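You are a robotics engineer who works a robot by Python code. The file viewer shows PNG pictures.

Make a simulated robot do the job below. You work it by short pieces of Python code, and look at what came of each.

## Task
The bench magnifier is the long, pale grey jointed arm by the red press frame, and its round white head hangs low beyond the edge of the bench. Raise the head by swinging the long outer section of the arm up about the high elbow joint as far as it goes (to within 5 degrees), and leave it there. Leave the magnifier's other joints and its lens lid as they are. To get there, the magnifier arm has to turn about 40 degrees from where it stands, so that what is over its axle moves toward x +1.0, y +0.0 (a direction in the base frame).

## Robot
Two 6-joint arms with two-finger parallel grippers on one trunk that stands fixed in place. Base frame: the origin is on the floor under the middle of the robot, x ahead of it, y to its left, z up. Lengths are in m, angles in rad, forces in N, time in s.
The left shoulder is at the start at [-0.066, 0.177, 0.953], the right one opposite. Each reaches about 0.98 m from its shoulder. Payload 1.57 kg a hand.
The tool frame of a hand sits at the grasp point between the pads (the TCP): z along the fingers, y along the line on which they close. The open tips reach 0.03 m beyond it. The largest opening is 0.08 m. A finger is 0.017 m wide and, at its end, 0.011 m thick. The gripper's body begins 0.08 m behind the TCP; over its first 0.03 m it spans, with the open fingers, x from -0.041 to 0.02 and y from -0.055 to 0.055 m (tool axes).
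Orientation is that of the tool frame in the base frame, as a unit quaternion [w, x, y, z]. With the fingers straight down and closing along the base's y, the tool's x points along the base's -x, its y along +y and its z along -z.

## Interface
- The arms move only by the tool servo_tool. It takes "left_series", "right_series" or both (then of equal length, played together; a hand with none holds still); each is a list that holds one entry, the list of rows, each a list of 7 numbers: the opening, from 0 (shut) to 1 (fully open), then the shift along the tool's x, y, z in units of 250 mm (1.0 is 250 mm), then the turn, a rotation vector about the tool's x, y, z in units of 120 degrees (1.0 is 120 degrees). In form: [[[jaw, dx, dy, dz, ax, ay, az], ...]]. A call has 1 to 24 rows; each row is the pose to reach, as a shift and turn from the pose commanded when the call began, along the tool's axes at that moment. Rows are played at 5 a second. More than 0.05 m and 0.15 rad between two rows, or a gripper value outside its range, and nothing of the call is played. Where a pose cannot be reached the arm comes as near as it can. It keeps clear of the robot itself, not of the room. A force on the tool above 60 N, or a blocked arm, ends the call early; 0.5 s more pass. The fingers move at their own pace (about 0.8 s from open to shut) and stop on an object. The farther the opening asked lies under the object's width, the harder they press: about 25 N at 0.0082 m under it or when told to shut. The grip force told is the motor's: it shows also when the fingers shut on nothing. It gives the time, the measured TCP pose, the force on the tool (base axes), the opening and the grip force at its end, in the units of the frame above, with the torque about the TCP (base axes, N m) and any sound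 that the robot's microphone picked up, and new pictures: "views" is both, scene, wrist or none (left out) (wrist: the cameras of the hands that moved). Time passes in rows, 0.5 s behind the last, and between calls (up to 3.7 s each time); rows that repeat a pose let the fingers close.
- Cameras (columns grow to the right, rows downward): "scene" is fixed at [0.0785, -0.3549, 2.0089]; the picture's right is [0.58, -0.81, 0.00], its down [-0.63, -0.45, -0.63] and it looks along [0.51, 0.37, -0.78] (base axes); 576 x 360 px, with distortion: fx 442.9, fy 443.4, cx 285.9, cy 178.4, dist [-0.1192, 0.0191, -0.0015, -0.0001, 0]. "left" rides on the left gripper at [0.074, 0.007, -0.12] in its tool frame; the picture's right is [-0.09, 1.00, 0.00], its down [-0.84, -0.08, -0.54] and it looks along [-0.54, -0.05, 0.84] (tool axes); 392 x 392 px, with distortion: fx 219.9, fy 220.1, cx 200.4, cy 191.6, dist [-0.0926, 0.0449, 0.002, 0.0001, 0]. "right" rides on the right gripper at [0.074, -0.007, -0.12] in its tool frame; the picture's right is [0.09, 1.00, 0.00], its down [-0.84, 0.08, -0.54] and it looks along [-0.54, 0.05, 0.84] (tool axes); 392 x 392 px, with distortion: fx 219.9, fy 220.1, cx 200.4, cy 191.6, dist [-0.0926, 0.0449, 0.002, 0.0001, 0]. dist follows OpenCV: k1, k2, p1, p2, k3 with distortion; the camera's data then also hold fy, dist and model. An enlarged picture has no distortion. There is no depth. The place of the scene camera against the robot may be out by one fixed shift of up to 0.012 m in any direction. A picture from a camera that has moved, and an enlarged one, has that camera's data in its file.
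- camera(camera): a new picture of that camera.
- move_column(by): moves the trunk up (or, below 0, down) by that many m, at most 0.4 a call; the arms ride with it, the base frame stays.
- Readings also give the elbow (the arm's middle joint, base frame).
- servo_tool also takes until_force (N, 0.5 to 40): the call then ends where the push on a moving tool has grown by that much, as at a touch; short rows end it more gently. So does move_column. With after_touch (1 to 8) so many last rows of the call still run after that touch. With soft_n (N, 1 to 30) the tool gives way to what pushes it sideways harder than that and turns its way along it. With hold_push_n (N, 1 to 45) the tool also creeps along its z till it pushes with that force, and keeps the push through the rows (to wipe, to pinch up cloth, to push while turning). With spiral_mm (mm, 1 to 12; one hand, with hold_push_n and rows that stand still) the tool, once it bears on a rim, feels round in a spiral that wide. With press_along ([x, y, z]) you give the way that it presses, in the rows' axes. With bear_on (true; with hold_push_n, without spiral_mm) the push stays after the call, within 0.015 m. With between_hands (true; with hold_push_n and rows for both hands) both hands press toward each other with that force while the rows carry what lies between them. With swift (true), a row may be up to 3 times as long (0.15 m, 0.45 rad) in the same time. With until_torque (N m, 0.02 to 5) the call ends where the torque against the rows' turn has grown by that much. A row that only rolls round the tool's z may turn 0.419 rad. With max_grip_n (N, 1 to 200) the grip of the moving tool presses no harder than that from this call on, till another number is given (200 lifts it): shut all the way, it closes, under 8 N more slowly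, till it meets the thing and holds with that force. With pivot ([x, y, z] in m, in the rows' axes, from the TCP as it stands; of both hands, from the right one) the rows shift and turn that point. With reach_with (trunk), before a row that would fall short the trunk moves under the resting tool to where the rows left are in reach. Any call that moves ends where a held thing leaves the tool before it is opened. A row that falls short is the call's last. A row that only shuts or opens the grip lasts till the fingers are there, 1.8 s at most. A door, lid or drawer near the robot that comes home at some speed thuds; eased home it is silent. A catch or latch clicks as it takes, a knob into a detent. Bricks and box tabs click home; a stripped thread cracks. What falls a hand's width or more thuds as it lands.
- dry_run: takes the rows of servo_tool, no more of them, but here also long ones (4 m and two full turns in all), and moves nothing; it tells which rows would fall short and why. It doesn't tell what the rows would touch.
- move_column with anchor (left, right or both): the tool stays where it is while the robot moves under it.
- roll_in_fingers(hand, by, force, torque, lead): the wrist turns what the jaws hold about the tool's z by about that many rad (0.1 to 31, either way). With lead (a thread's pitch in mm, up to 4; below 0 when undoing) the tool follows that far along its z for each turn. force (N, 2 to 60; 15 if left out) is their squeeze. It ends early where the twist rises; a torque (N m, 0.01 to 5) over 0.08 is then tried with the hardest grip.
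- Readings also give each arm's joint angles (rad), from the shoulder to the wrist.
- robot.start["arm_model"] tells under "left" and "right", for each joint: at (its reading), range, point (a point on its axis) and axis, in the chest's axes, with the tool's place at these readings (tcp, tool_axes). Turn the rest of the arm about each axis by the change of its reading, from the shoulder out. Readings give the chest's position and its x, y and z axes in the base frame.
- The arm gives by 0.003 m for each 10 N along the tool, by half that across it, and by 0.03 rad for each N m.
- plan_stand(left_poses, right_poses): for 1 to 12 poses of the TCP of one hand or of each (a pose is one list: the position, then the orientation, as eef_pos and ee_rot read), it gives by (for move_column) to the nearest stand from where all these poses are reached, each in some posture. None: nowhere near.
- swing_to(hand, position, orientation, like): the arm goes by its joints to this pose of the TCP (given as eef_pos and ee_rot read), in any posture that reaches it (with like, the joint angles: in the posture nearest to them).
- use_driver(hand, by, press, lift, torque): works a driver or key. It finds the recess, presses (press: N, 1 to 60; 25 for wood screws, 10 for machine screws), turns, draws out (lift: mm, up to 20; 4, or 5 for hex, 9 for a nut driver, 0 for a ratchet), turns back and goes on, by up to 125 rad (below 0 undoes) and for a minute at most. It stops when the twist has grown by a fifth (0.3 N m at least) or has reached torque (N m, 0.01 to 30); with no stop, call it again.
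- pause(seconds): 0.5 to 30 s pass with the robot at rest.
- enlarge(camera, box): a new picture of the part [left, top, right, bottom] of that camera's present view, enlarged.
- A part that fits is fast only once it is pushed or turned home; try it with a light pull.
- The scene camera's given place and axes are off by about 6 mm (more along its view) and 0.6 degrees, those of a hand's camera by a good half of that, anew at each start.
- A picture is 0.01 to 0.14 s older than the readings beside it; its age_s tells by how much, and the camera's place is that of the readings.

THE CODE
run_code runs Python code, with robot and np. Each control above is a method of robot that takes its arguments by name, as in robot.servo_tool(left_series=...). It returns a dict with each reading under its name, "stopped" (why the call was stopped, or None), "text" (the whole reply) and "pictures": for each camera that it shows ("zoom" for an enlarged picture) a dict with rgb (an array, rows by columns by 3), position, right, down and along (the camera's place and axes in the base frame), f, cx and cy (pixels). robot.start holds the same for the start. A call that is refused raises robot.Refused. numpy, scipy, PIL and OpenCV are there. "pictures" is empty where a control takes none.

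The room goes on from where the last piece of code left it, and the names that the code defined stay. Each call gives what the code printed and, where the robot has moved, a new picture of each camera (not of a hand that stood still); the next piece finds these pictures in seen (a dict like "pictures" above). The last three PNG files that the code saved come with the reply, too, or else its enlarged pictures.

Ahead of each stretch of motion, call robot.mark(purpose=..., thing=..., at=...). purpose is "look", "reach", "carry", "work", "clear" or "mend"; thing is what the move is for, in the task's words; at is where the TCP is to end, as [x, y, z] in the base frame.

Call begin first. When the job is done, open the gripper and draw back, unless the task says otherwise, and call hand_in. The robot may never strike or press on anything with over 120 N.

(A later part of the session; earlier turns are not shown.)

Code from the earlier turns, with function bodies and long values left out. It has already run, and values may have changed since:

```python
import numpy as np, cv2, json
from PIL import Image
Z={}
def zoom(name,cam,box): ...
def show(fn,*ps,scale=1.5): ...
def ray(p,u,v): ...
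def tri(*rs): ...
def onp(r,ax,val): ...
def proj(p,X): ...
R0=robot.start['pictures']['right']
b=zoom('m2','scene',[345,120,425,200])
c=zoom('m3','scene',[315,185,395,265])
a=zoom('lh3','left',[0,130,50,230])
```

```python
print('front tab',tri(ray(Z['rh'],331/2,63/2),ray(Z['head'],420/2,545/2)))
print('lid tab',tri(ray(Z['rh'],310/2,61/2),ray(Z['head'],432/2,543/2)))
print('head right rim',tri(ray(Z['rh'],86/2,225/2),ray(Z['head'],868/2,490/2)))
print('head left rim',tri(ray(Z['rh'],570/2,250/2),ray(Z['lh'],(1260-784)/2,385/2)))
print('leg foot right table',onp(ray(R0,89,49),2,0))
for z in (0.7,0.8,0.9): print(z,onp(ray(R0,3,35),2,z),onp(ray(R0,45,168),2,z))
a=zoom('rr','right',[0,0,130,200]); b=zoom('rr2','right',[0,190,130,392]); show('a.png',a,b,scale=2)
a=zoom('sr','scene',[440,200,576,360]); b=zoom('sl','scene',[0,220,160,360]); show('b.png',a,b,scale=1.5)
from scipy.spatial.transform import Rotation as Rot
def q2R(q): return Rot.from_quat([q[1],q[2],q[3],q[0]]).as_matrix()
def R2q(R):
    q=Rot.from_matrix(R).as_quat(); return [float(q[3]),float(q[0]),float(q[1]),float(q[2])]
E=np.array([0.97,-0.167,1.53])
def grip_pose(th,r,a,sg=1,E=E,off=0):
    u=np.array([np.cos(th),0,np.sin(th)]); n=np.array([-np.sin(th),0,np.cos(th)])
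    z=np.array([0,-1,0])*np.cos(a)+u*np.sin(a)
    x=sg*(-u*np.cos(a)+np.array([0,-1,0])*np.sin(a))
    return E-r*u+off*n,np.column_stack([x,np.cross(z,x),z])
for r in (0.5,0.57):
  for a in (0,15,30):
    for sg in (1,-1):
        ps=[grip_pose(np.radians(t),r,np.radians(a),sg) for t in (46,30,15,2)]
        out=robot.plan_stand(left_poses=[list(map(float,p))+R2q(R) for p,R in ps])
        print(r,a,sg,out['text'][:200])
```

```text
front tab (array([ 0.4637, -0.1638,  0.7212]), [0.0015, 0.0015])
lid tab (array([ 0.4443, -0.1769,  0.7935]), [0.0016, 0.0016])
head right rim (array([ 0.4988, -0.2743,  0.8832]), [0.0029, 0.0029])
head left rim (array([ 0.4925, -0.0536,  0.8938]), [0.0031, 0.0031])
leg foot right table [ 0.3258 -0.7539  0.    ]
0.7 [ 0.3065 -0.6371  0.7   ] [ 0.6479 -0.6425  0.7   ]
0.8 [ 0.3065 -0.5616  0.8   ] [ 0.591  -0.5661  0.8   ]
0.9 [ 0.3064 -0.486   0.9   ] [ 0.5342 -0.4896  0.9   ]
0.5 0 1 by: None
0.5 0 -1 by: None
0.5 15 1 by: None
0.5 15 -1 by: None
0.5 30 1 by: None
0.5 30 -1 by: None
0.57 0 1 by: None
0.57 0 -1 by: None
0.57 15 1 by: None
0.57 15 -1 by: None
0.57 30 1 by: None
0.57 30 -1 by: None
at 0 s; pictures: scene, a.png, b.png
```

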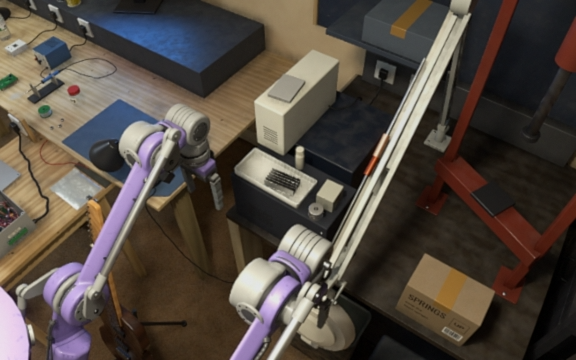

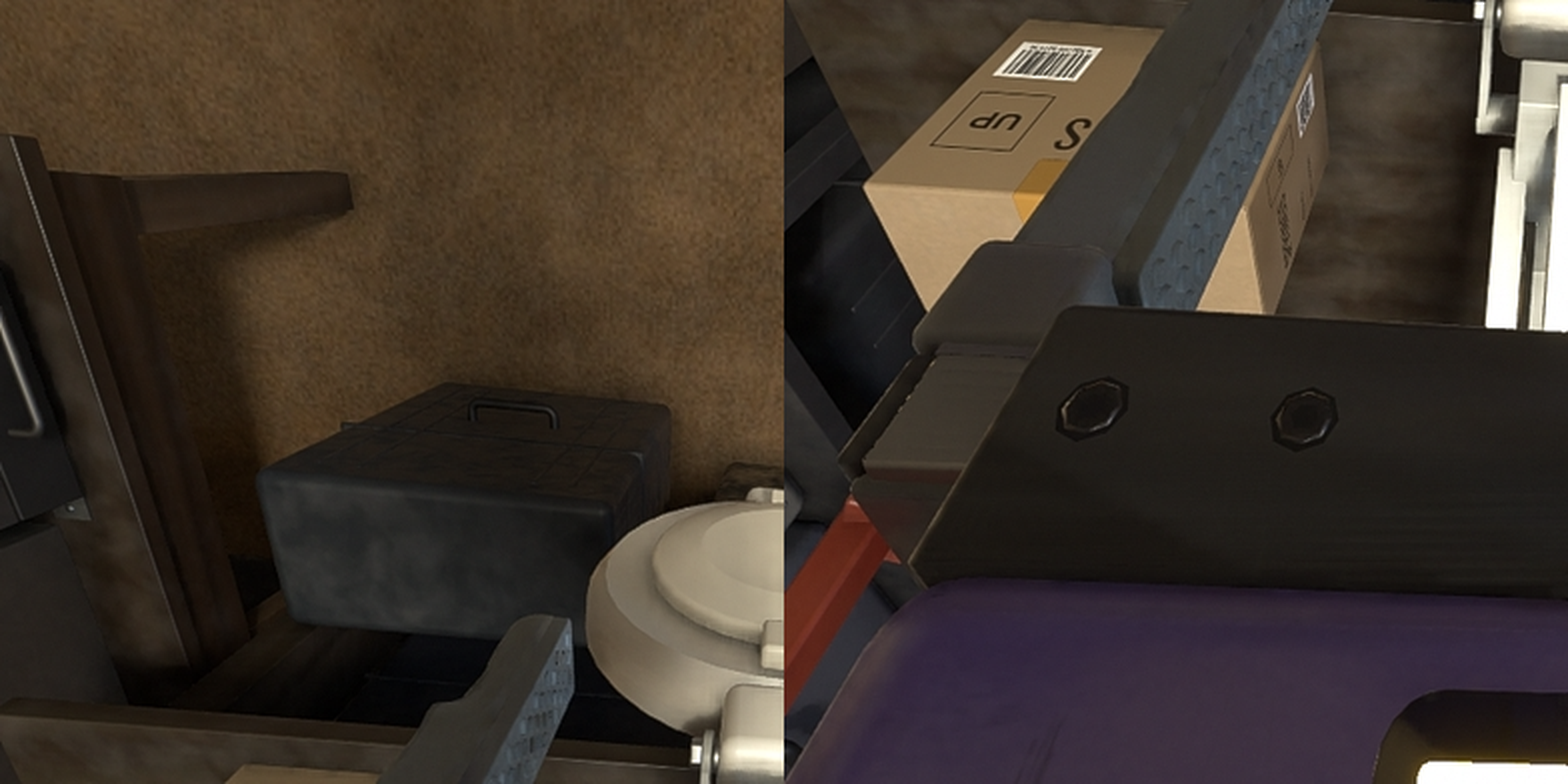

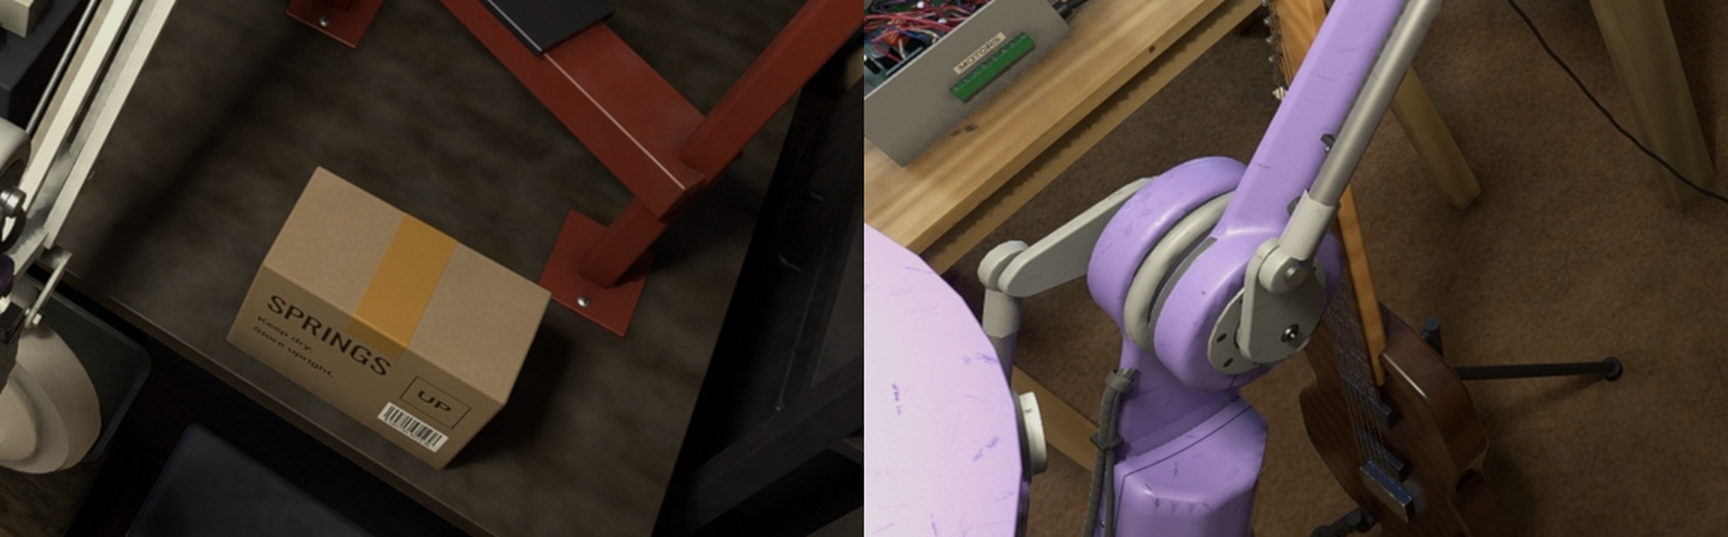

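```python
for r in (0.57,):
  for a in (0,30):
    for sg in (1,-1):
        res=[]
        for t in (46,30,15,6,2):
            p,R=grip_pose(np.radians(t),r,np.radians(a),sg)
            out=robot.plan_stand(left_poses=[list(map(float,p))+R2q(R)])
            res.append(out.get('by'))
        print(r,a,sg,res)
cur={'left':(np.array(robot.start['left_eef_pos']),q2R(robot.start['left_ee_rot'])),'right':(np.array(robot.start['right_eef_pos']),q2R(robot.start['right_ee_rot']))}
def rows_for(hand,poses,jaw):
    p0,R0_=cur[hand]; rows=[]
    for i,(p,R) in enumerate(poses):
        j=jaw[i] if hasattr(jaw,'__len__') else jaw
        rows.append([float(j)]+list(map(float,R0_.T@(p-p0)/0.25))+list(map(float,Rot.from_matrix(R0_.T@R).as_rotvec()/np.radians(120))))
    return [rows]
for sg in (1,-1):
    ps=[grip_pose(np.radians(t),0.57,np.radians(15),sg) for t in (46,40,30,20,15,10,6,2)]
    print(robot.dry_run(left_series=rows_for('left',ps,1))['text'])
```

```text
0.57 0 1 [0.0, 0.0, None, None, None]
0.57 0 -1 [0.0, 0.0, None, None, None]
0.57 30 1 [0.0, 0.0, -0.1, None, 0.0]
0.57 30 -1 [0.0, 0.0, -0.1, None, 0.0]
left hand would fall short: row 4, 5, 6, 7, 8 (row 4: the arm would meet the other arm; short by 0.037 m and 0.07 rad; no clear posture reaches the last pose from here; it does with the tool turned by [-0.244, -0.07, 0.0] rad about the base axes; with reach_with the robot looks for a place from which the rows are in reach)
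left hand would fall short: row 1, 2, 3, 4, 5, 6, 7, 8 (row 1: the arm can't take that pose from this posture; short by 0.346 m and 2.635 rad; no clear posture reaches the last pose from here; it does with the tool turned by [0.0, 0.0, 0.262] rad about the base axes; with reach_with the robot looks for a place from which the rows are in reach)
at 0 s; pictures: scene
```

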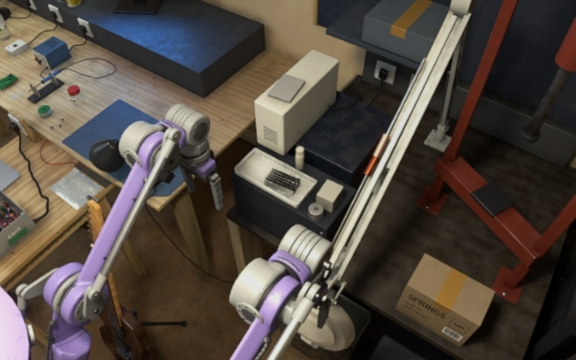

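```python
C=np.array(robot.start['chest position']);CA=np.array(robot.start['chest axes']).T
def ik(p,R,side,C,CA):
    W=CA.T@(p-0.22*R[:,2]-C)-np.array([0.03,0.1766*side,0])
    q1=np.arctan2(W[1],W[0]);rho=np.hypot(W[0],W[1])-0.1;h=W[2];D=np.hypot(rho,h);a,b=0.3432,0.3168
    if D>a+b: return 'far',round(D,3)
    g=np.arctan2(rho,h);q2=g-np.arccos((a*a+D*D-b*b)/(2*a*D));q4=g+np.arccos((b*b+D*D-a*a)/(2*b*D))
    z=Rot.from_euler('z',-q1).apply(CA.T@R[:,2]);q6=np.arccos(z[0]);q5=np.arctan2(-z[1],-z[2])
    return np.round([q1,q2,q4,q5,q6,D],2)
for a in (0,10,20):
  for dz in (0,0.09):
    print(a,dz,[ik(*grip_pose(np.radians(t),0.56,np.radians(a)),1,C+[0,0,dz],CA) for t in (46,6,0)])
Sh=C+CA@np.array([0.03,-0.1766,0])
def right_yaw(deg,p0=None,R0_=None):
    p0=cur['right'][0];R0_=cur['right'][1]
    Y=Rot.from_euler('z',-deg,degrees=True).as_matrix()
    return Sh+Y@(p0-Sh),Y@R0_
pr,Rr=right_yaw(70);print(pr)
for a in (0,10,20):
    ps=[grip_pose(np.radians(t),0.56,np.radians(a)) for t in (46,30,15,6,0)]
    print(a,robot.plan_stand(left_poses=[list(map(float,p))+R2q(R) for p,R in ps],right_poses=[list(map(float,pr))+R2q(Rr)]*5)['text'])
```

```text
0 0 [array([-0.2 ,  0.64,  1.56,  1.57,  1.37,  0.59]), ('far', np.float64(0.665)), ('far', np.float64(0.711))]
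0 0.09 [array([-0.2 ,  0.72,  1.79,  1.57,  1.38,  0.57]), array([-0.3 ,  0.14,  1.03,  1.57,  1.27,  0.59]), array([-0.31,  0.25,  0.77,  1.57,  1.26,  0.64])]
10 0 [array([-0.21,  0.57,  1.7 ,  1.72,  1.26,  0.56]), array([-0.35,  0.2 ,  0.69,  1.62,  1.05,  0.64]), ('far', np.float64(0.692))]
10 0.09 [array([-0.21,  0.69,  1.91,  1.72,  1.27,  0.54]), array([-0.33,  0.02,  1.08,  1.62,  1.07,  0.57]), array([-0.35,  0.11,  0.84,  1.6 ,  1.05,  0.62])]
20 0 [array([-0.24,  0.54,  1.82,  1.89,  1.15,  0.53]), array([-0.41,  0.06,  0.77,  1.7 ,  0.83,  0.62]), ('far', np.float64(0.675))]
20 0.09 [array([-0.23,  0.67,  2.03,  1.88,  1.16,  0.51]), array([-0.39, -0.08,  1.11,  1.69,  0.84,  0.55]), array([-0.41, -0.  ,  0.87,  1.65,  0.82,  0.6 ])]
[ 0.08648203 -0.59405925  1.1808    ]
0 by: None
10 by: None
20 by: None
at 0 s; pictures: scene
```

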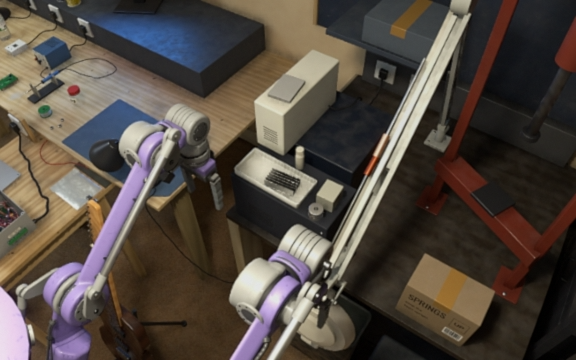

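```python
def upd(r):
    global C,CA,last
    last=r
    for h in ('left','right'):
        if h+'_eef_pos' in r: cur[h]=(np.array(r[h+'_eef_pos']),q2R(r[h+'_ee_rot']))
    if 'chest position' in r: C=np.array(r['chest position']);CA=np.array(r['chest axes']).T
    print(r['text'])
robot.mark(purpose='reach',thing='long outer section of the magnifier arm',at=[0.484,0.178,1.182])
upd(robot.move_column(by=0.085,anchor='left'))
Sh=C+CA@np.array([0.03,-0.1766,0]);print(Sh)
for a in (0,10,20):
    print(a,[ik(*grip_pose(np.radians(t),0.56,np.radians(a)),1,C,CA) for t in (46,6,0)])
```

```text
time_s: 2.0
left_eef_pos: [0.4831, 0.177, 1.1816]
left_ee_rot: [0.001, 0.0, 1.0, 0.0]
left_contact_force: [-0.1, 0.6, 0.6]
left_moment: [-0.01, 0.03, -0.01]
left_width: 0.0799
left_grip_force: 0.1
left_joint angles: [0.0, 0.192, 0.0, 1.388, 0.0, 1.496, 0.0]
left_elbow: [0.0684, 0.1772, 1.3741]
right_eef_pos: [0.379, -0.1761, 1.266]
right_ee_rot: [0.001, 0.0, 1.0, 0.0]
right_contact_force: [-0.6, 0.0, 1.3]
right_moment: [0.03, 0.04, 0.02]
right_width: 0.0797
right_grip_force: 0.2
right_joint angles: [0.0, -0.066, 0.0, 1.155, 0.0, 1.492, 0.0]
right_elbow: [-0.0176, -0.1787, 1.3882]
trunk travel left (down, up): [-0.323, 0.005]
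chest position: [-0.0531, -0.0007, 1.0465]
chest axes: [[0.9971, 0.0, -0.0759], [0.0, 1.0, 0.0], [0.0759, 0.0, 0.9971]]
[-0.023187 -0.1773    1.044223]
0 [array([-0.2 ,  0.7 ,  2.01,  1.57,  1.37,  0.52]), array([-0.3 ,  0.08,  1.19,  1.57,  1.27,  0.56]), array([-0.3 ,  0.15,  0.97,  1.57,  1.27,  0.6 ])]
10 [array([-0.22,  0.68,  2.13,  1.71,  1.24,  0.5 ]), array([-0.33, -0.03,  1.22,  1.61,  1.07,  0.54]), array([-0.34,  0.04,  1.  ,  1.59,  1.06,  0.58])]
20 [array([-0.24,  0.68,  2.24,  1.87,  1.12,  0.47]), array([-0.39, -0.13,  1.23,  1.65,  0.84,  0.51]), array([-0.4 , -0.06,  1.01,  1.61,  0.82,  0.57])]
at 2 s; pictures: scene, right
```

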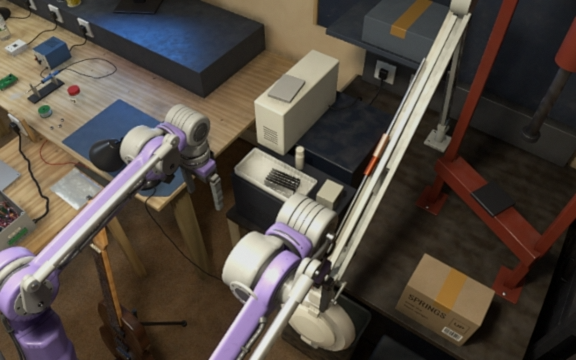

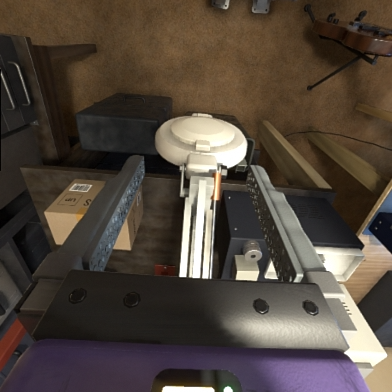

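```python
S1=seen['scene'];R1=seen['right']
zoom('rh1','right',[150,105,260,215]);zoom('rb1','right',[155,180,255,280]);zoom('head1','scene',[280,280,370,360])
show('a.png',Z['rh1'],Z['rb1'],scale=2);show('b.png',Z['head1'],scale=2)
def interp(A,B,n,ease=True):
    (p0,Ra),(p1,Rb)=A,B; rv=Rot.from_matrix(Ra.T@Rb).as_rotvec(); out=[]
    w=np.ones(n)
    if ease and n>=5: w[0]=w[-1]=0.45; w[1]=w[-2]=0.85
    for s in np.cumsum(w)/w.sum(): out.append((p0+(p1-p0)*s,Ra@Rot.from_rotvec(rv*s).as_matrix()))
    return out
g,Rg=grip_pose(np.radians(45),0.57,np.radians(20),E=np.array([0.99,-0.167,1.525]))
pre=(g-0.18*Rg[:,2],Rg);print(g,pre[0],ik(*pre,1,C,CA),Rot.from_matrix(cur['left'][1].T@Rg).magnitude())
path=interp(cur['left'],pre,16)
print(robot.dry_run(left_series=rows_for('left',path,1))['text'])
for p,R in path[::3]: print(p.round(3),(p-0.22*R[:,2]).round(3),ik(p,R,1,C,CA))
```

```text
[ 0.58694913 -0.167       1.12194913] [0.54341708 0.00214467 1.07841708] [0.06 0.68 2.46 1.84 1.41 0.41] 1.8627094975976235
every row is in reach
[0.485 0.172 1.178] [0.479 0.183 1.398] [0.01 0.18 1.4  0.05 1.47 0.54]
[0.497 0.137 1.158] [0.457 0.217 1.36 ] [0.09 0.12 1.54 0.4  1.35 0.5 ]
[0.509 0.102 1.137] [0.445 0.244 1.292] [0.15 0.12 1.75 0.79 1.32 0.45]
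[0.522 0.066 1.116] [0.447 0.253 1.203] [0.17 0.23 2.03 1.18 1.35 0.41]
[0.534 0.03  1.095] [0.466 0.239 1.103] [0.13 0.46 2.3  1.56 1.38 0.4 ]
[0.543 0.002 1.078] [0.49  0.209 1.025] [0.06 0.68 2.46 1.84 1.41 0.41]
at 2 s; pictures: scene, a.png, b.png
```

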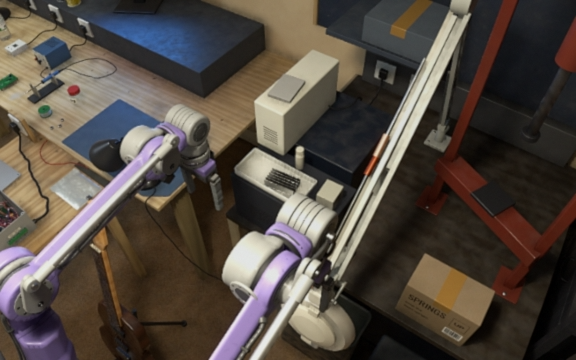

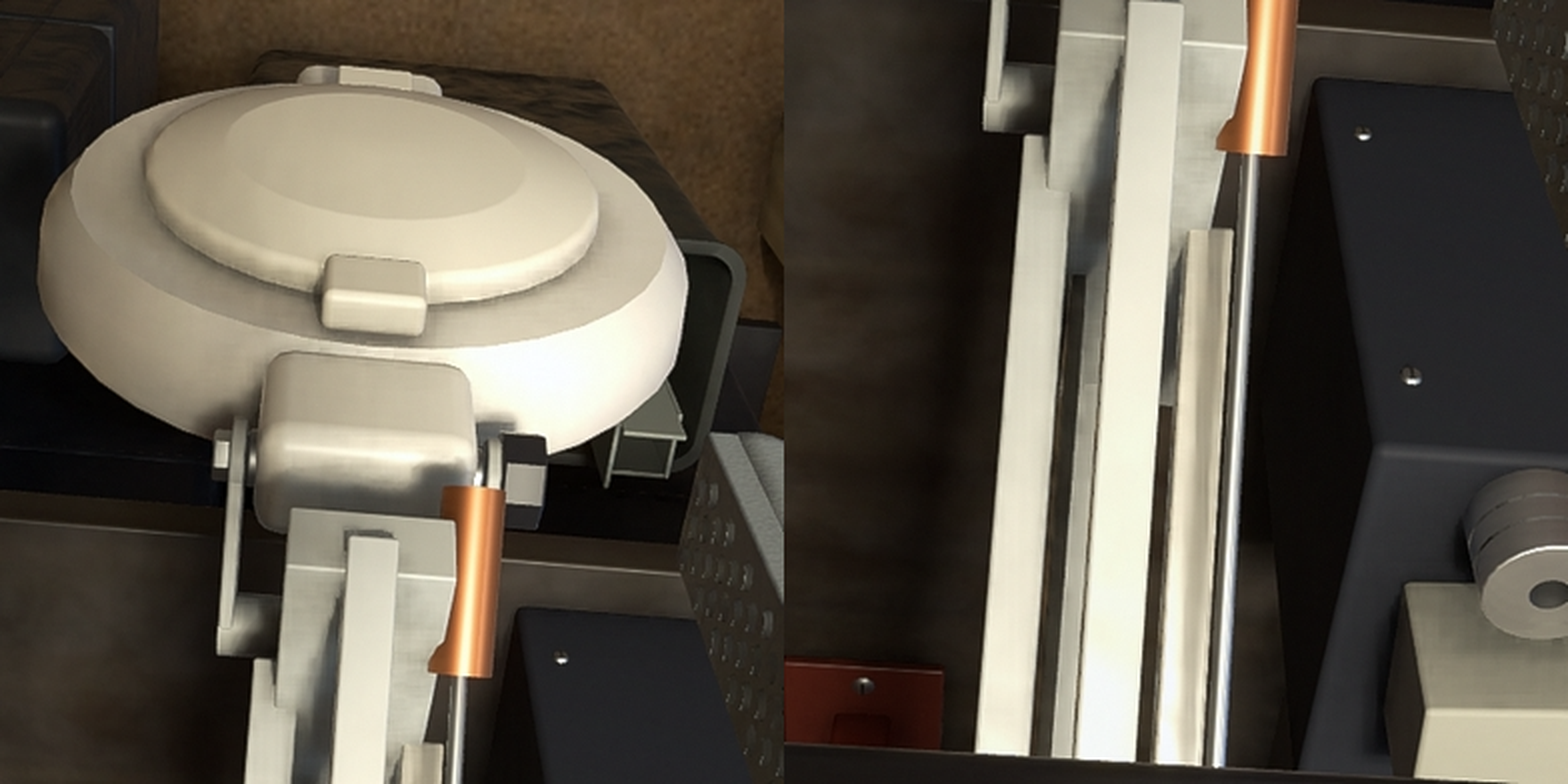

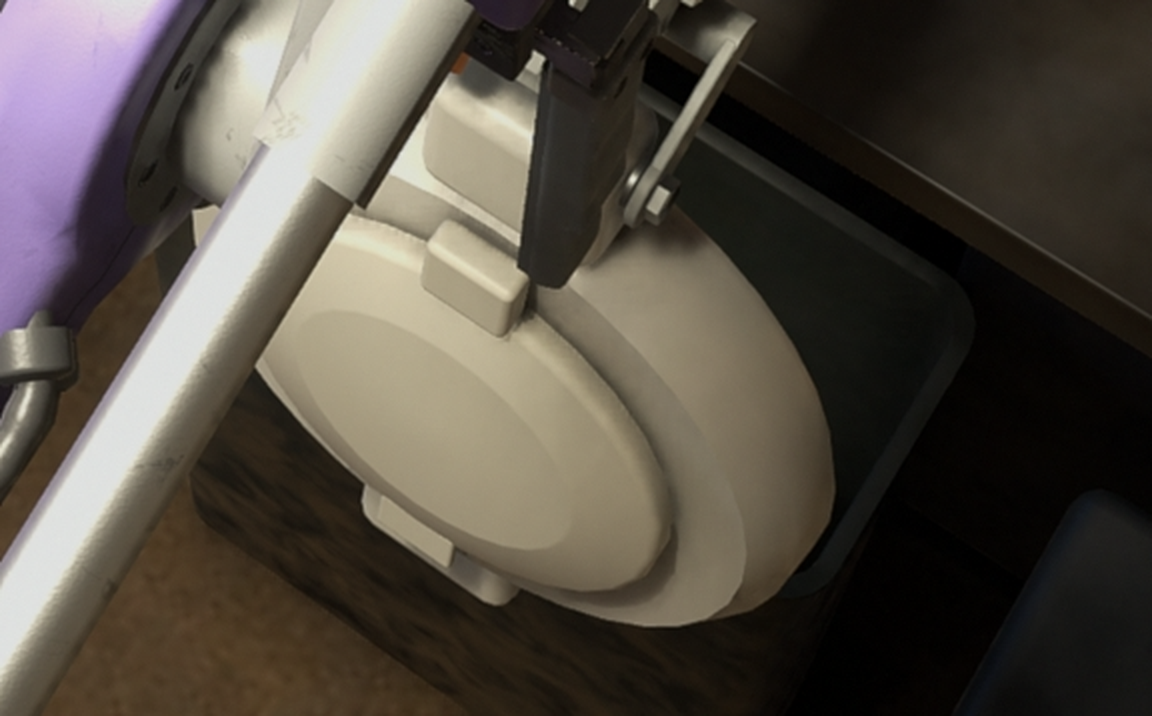

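```python
pre=(np.array([0.543,0.002,1.095]),Rg)
robot.mark(purpose='reach',thing='long outer section of the magnifier arm',at=list(map(float,pre[0])))
upd(robot.servo_tool(left_series=rows_for('left',interp(cur['left'],pre,15),1)))
a=zoom('L1a','left',[120,30,280,190]);b=zoom('L1b','left',[130,160,270,300]);show('a.png',a,b,scale=2)
L1=robot.camera(camera='left')['pictures']['left'];show('b.png',L1,scale=3)
```

```text
time_s: 5.5
left_eef_pos: [0.5447, 0.0011, 1.0973]
left_ee_rot: [-0.378, -0.152, -0.597, 0.691]
left_contact_force: [0.7, -0.9, 0.9]
left_moment: [-0.01, 0.01, 0.04]
left_width: 0.0799
left_grip_force: 0.0
left_joint angles: [0.061, 0.634, 0.0, 2.421, 1.834, 1.403, -0.873]
left_elbow: [0.2003, 0.1886, 1.3025]
right_eef_pos: [0.3793, -0.1767, 1.2666]
right_ee_rot: [0.001, 0.0, 1.0, 0.0]
right_contact_force: [0.6, 0.3, 0.4]
right_moment: [-0.02, 0.0, -0.03]
right_width: 0.0797
right_grip_force: 0.1
right_joint angles: [0.0, -0.068, 0.0, 1.154, 0.0, 1.492, 0.0]
right_elbow: [-0.0176, -0.1787, 1.3882]
left joints allow a turn about the tool's z of: [2.094, -3.84]
trunk travel left (down, up): [-0.323, 0.005]
chest position: [-0.0527, -0.0008, 1.0466]
chest axes: [[0.9971, 0.0, -0.0761], [0.0, 1.0, 0.0001], [0.0761, -0.0001, 0.9971]]
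at 5 s; pictures: scene, left, a.png, b.png
```

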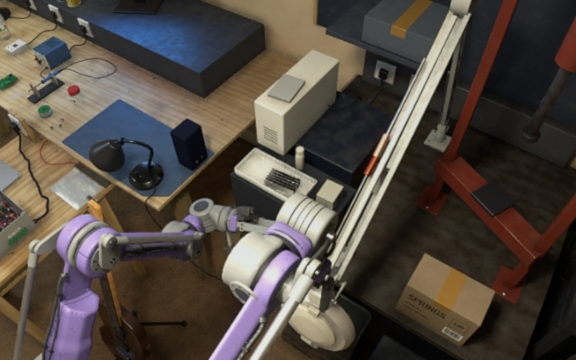

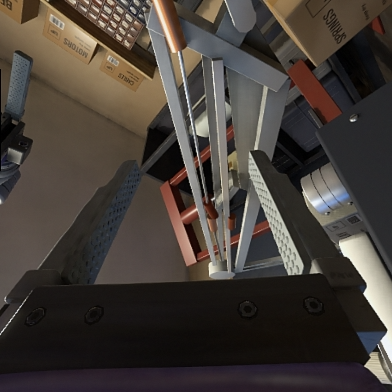

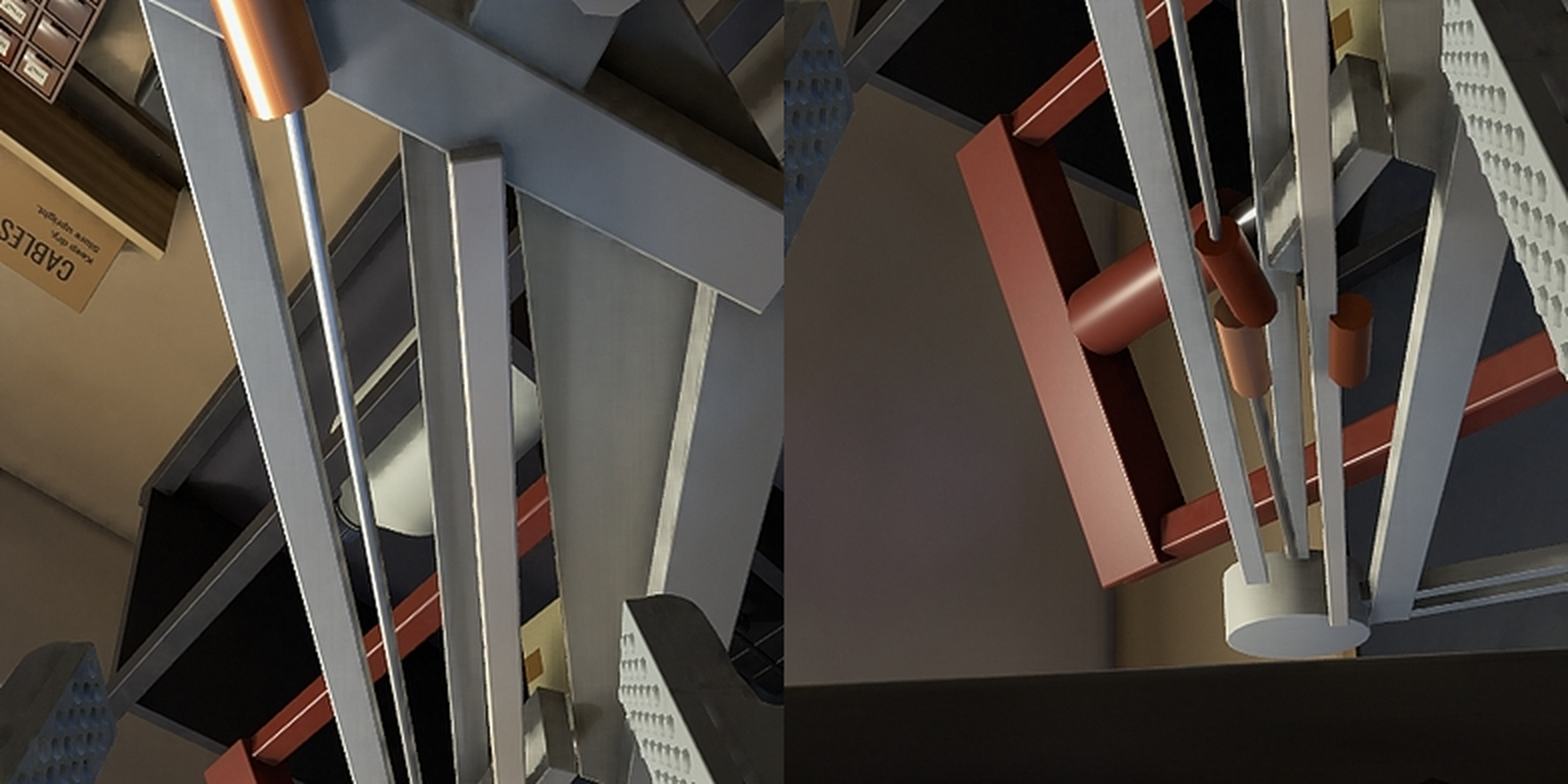

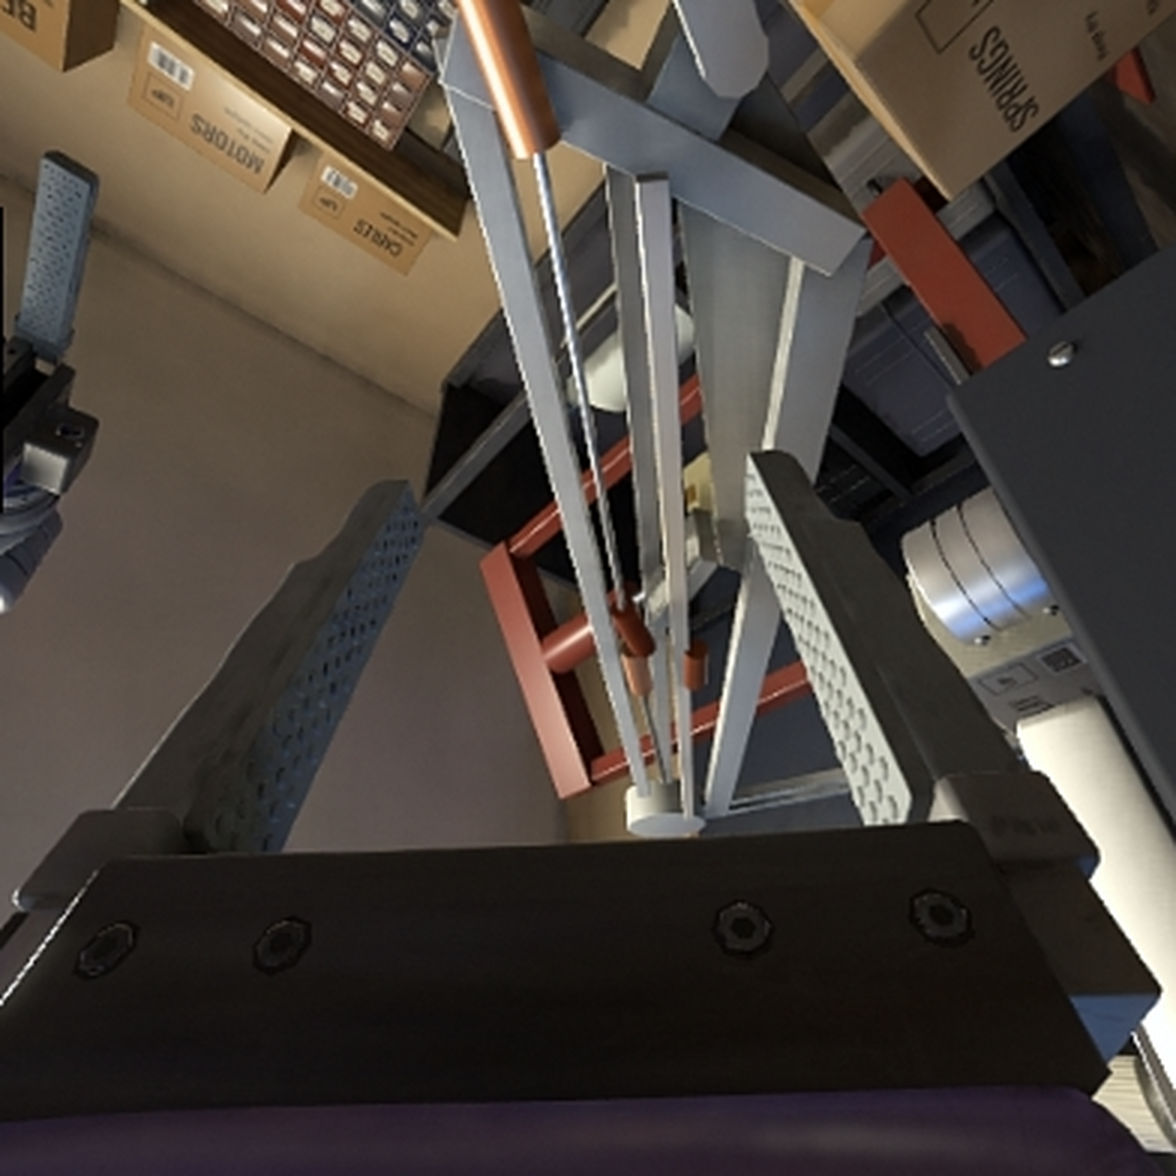

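```python
zoom('L1c','left',[195,235,260,290]);zoom('L1d','left',[190,0,330,140]);zoom('L1e','left',[195,90,315,210]);zoom('L1f','left',[120,0,230,110])
show('a.png',Z['L1c'],Z['L1d'],Z['L1e'],scale=1.6)
def rectify(pics,y,x0=0.42,x1=1.12,z0=0.92,z1=1.65,res=0.0006):
    xs=np.arange(x0,x1,res);zs=np.arange(z1,z0,-res);X,Zz=np.meshgrid(xs,zs);P=np.stack([X,np.full_like(X,y),Zz],-1)
    out=np.zeros(X.shape+(3,),np.uint8)
    for p in pics:
        u,v=proj(p,P);H,W=p['rgb'].shape[:2];m=(u>1)&(u<W-2)&(v>1)&(v<H-2)
        im=cv2.remap(p['rgb'],u.astype('f4'),v.astype('f4'),cv2.INTER_LINEAR);out[m]=im[m]
    for x in np.arange(np.ceil(x0*20)/20,x1,0.05):
        c=int((x-x0)/res);out[::4,c]=(0,255,0);cv2.putText(out,'%.2f'%x,(c+2,12),0,0.45,(255,255,0))
    for z in np.arange(np.ceil(z0*20)/20,z1,0.05):
        c=min(int((z1-z)/res),out.shape[0]-1);out[c,::4]=(0,255,0);cv2.putText(out,'%.2f'%z,(2,c-2),0,0.45,(255,255,0))
    return out
Image.fromarray(rectify([L1]+[Z[k] for k in('L1a','L1b','L1d','L1e','L1f','L1c')],-0.16)).save('b.png')
print(L1['position'])
```

```text
[0.4705 0.0878 1.0123]
at 5 s; pictures: a.png, b.png
```

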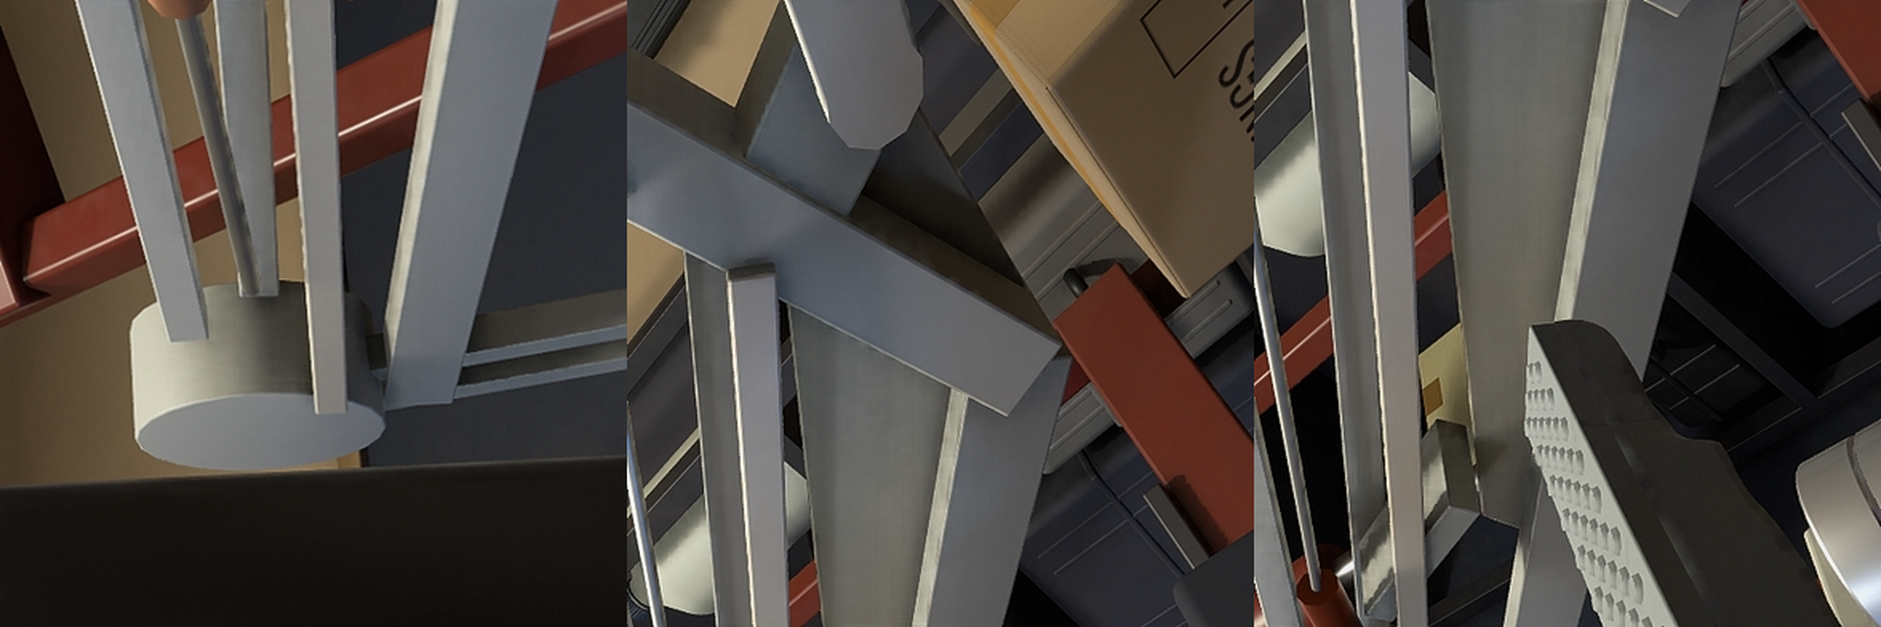

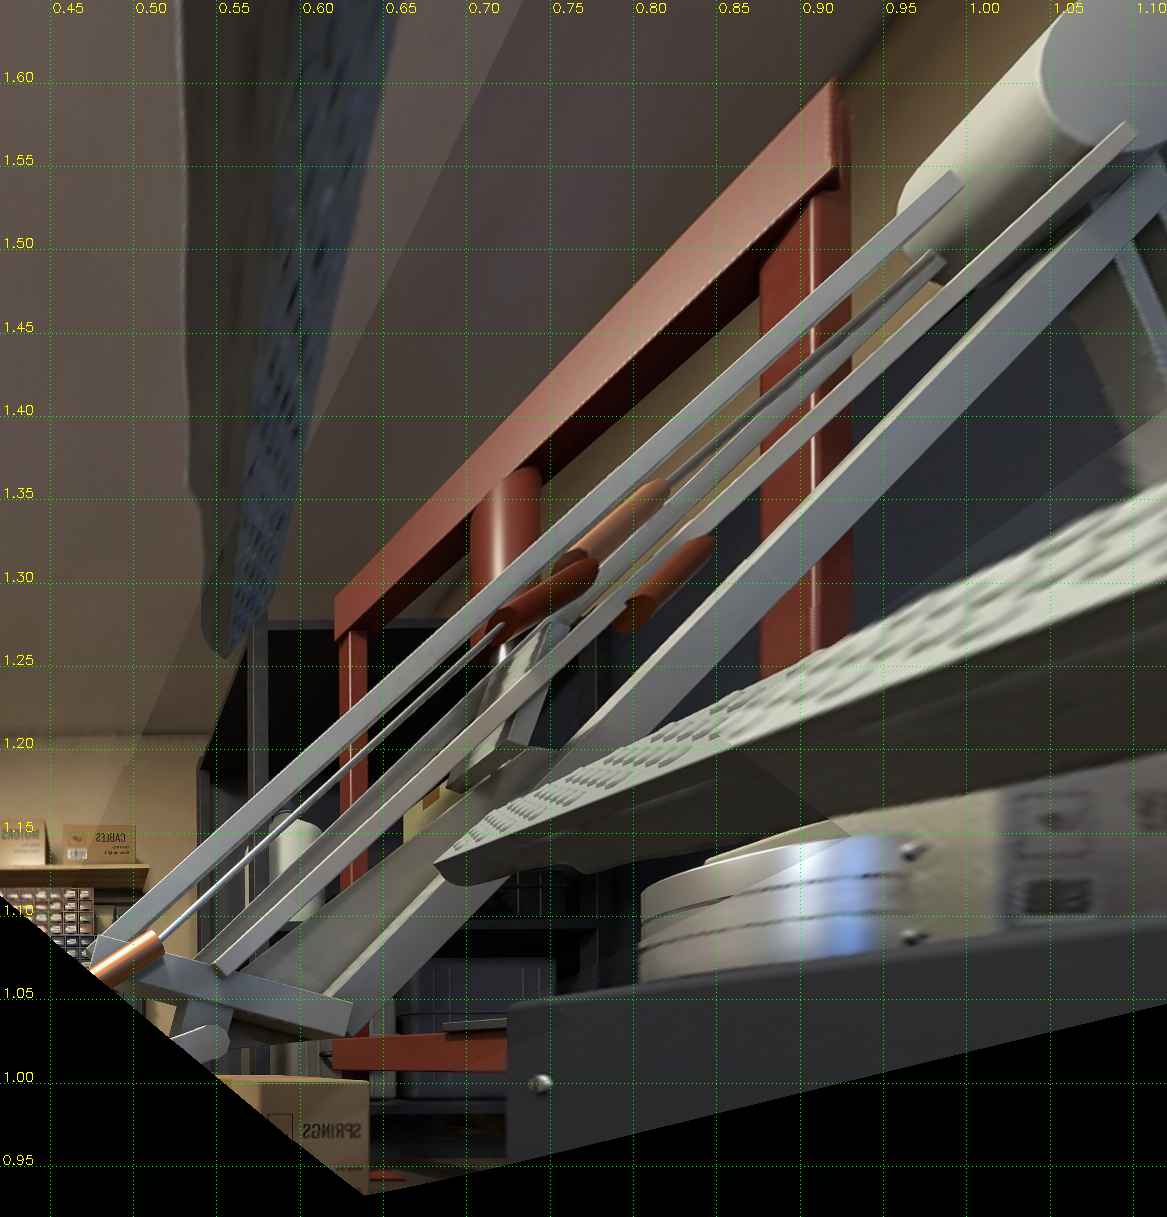

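```python
print('Lmid top-outer',tri(ray(Z['rh2'],(1643-1152)/2,419/2),ray(Z['rb1'],(1232-784)/2,115),ray(Z['L1a'],451/2,167/2)))
print('rod at sleeve',tri(ray(Z['rh2'],(1671-1152)/2,338/2),ray(Z['rb1'],(1249-784)/2,154/2),ray(Z['L1a'],291/2,108/2)))
print('Lmid top end',tri(ray(Z['elb2'],302/1.5,143/1.5),ray(Z['L1c'],314/1.6,414/1.6)))
print('top bar top end L',tri(ray(Z['elb2'],328/1.5,208/1.5),ray(Z['L1c'],171/1.6,341/1.6)))
print('screw',tri(ray(Z['rh2'],(1895-1152)/2,551/2),ray(Z['lh2'],(1537-1152)/2,578/2),ray(L1,1061/3-0.33,352/3-0.33),ray(Z['rb1'],(1411-784)/2,376/2)))
zoom('L1g','left',[195,140,265,210]);zoom('L1h','left',[180,45,260,125])
show('a.png',Z['L1f'],Z['L1h'],scale=2.4);show('b.png',Z['L1g'],Z['L1c'],scale=2.4)
zoom('rb2','right',[175,195,230,250]);zoom('rb3','right',[170,230,225,285]);zoom('m4','scene',[355,160,405,205])
show('c.png',Z['rb2'],Z['rb3'],Z['m4'],scale=1.4)
```

```text
Lmid top-outer (array([ 0.5438, -0.1384,  1.0691]), [0.0002, 0.002, 0.002])
rod at sleeve (array([ 0.5133, -0.1391,  1.0819]), [0.001, 0.0019, 0.0027])
Lmid top end (array([ 1.0174, -0.132 ,  1.5075]), [0.0029, 0.0029])
top bar top end L (array([ 0.9677, -0.1517,  1.5246]), [0.0023, 0.0023])
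screw (array([ 0.6415, -0.0699,  1.0059]), [0.0003, 0.0033, 0.0023, 0.0022])
at 5 s; pictures: a.png, b.png, c.png
```

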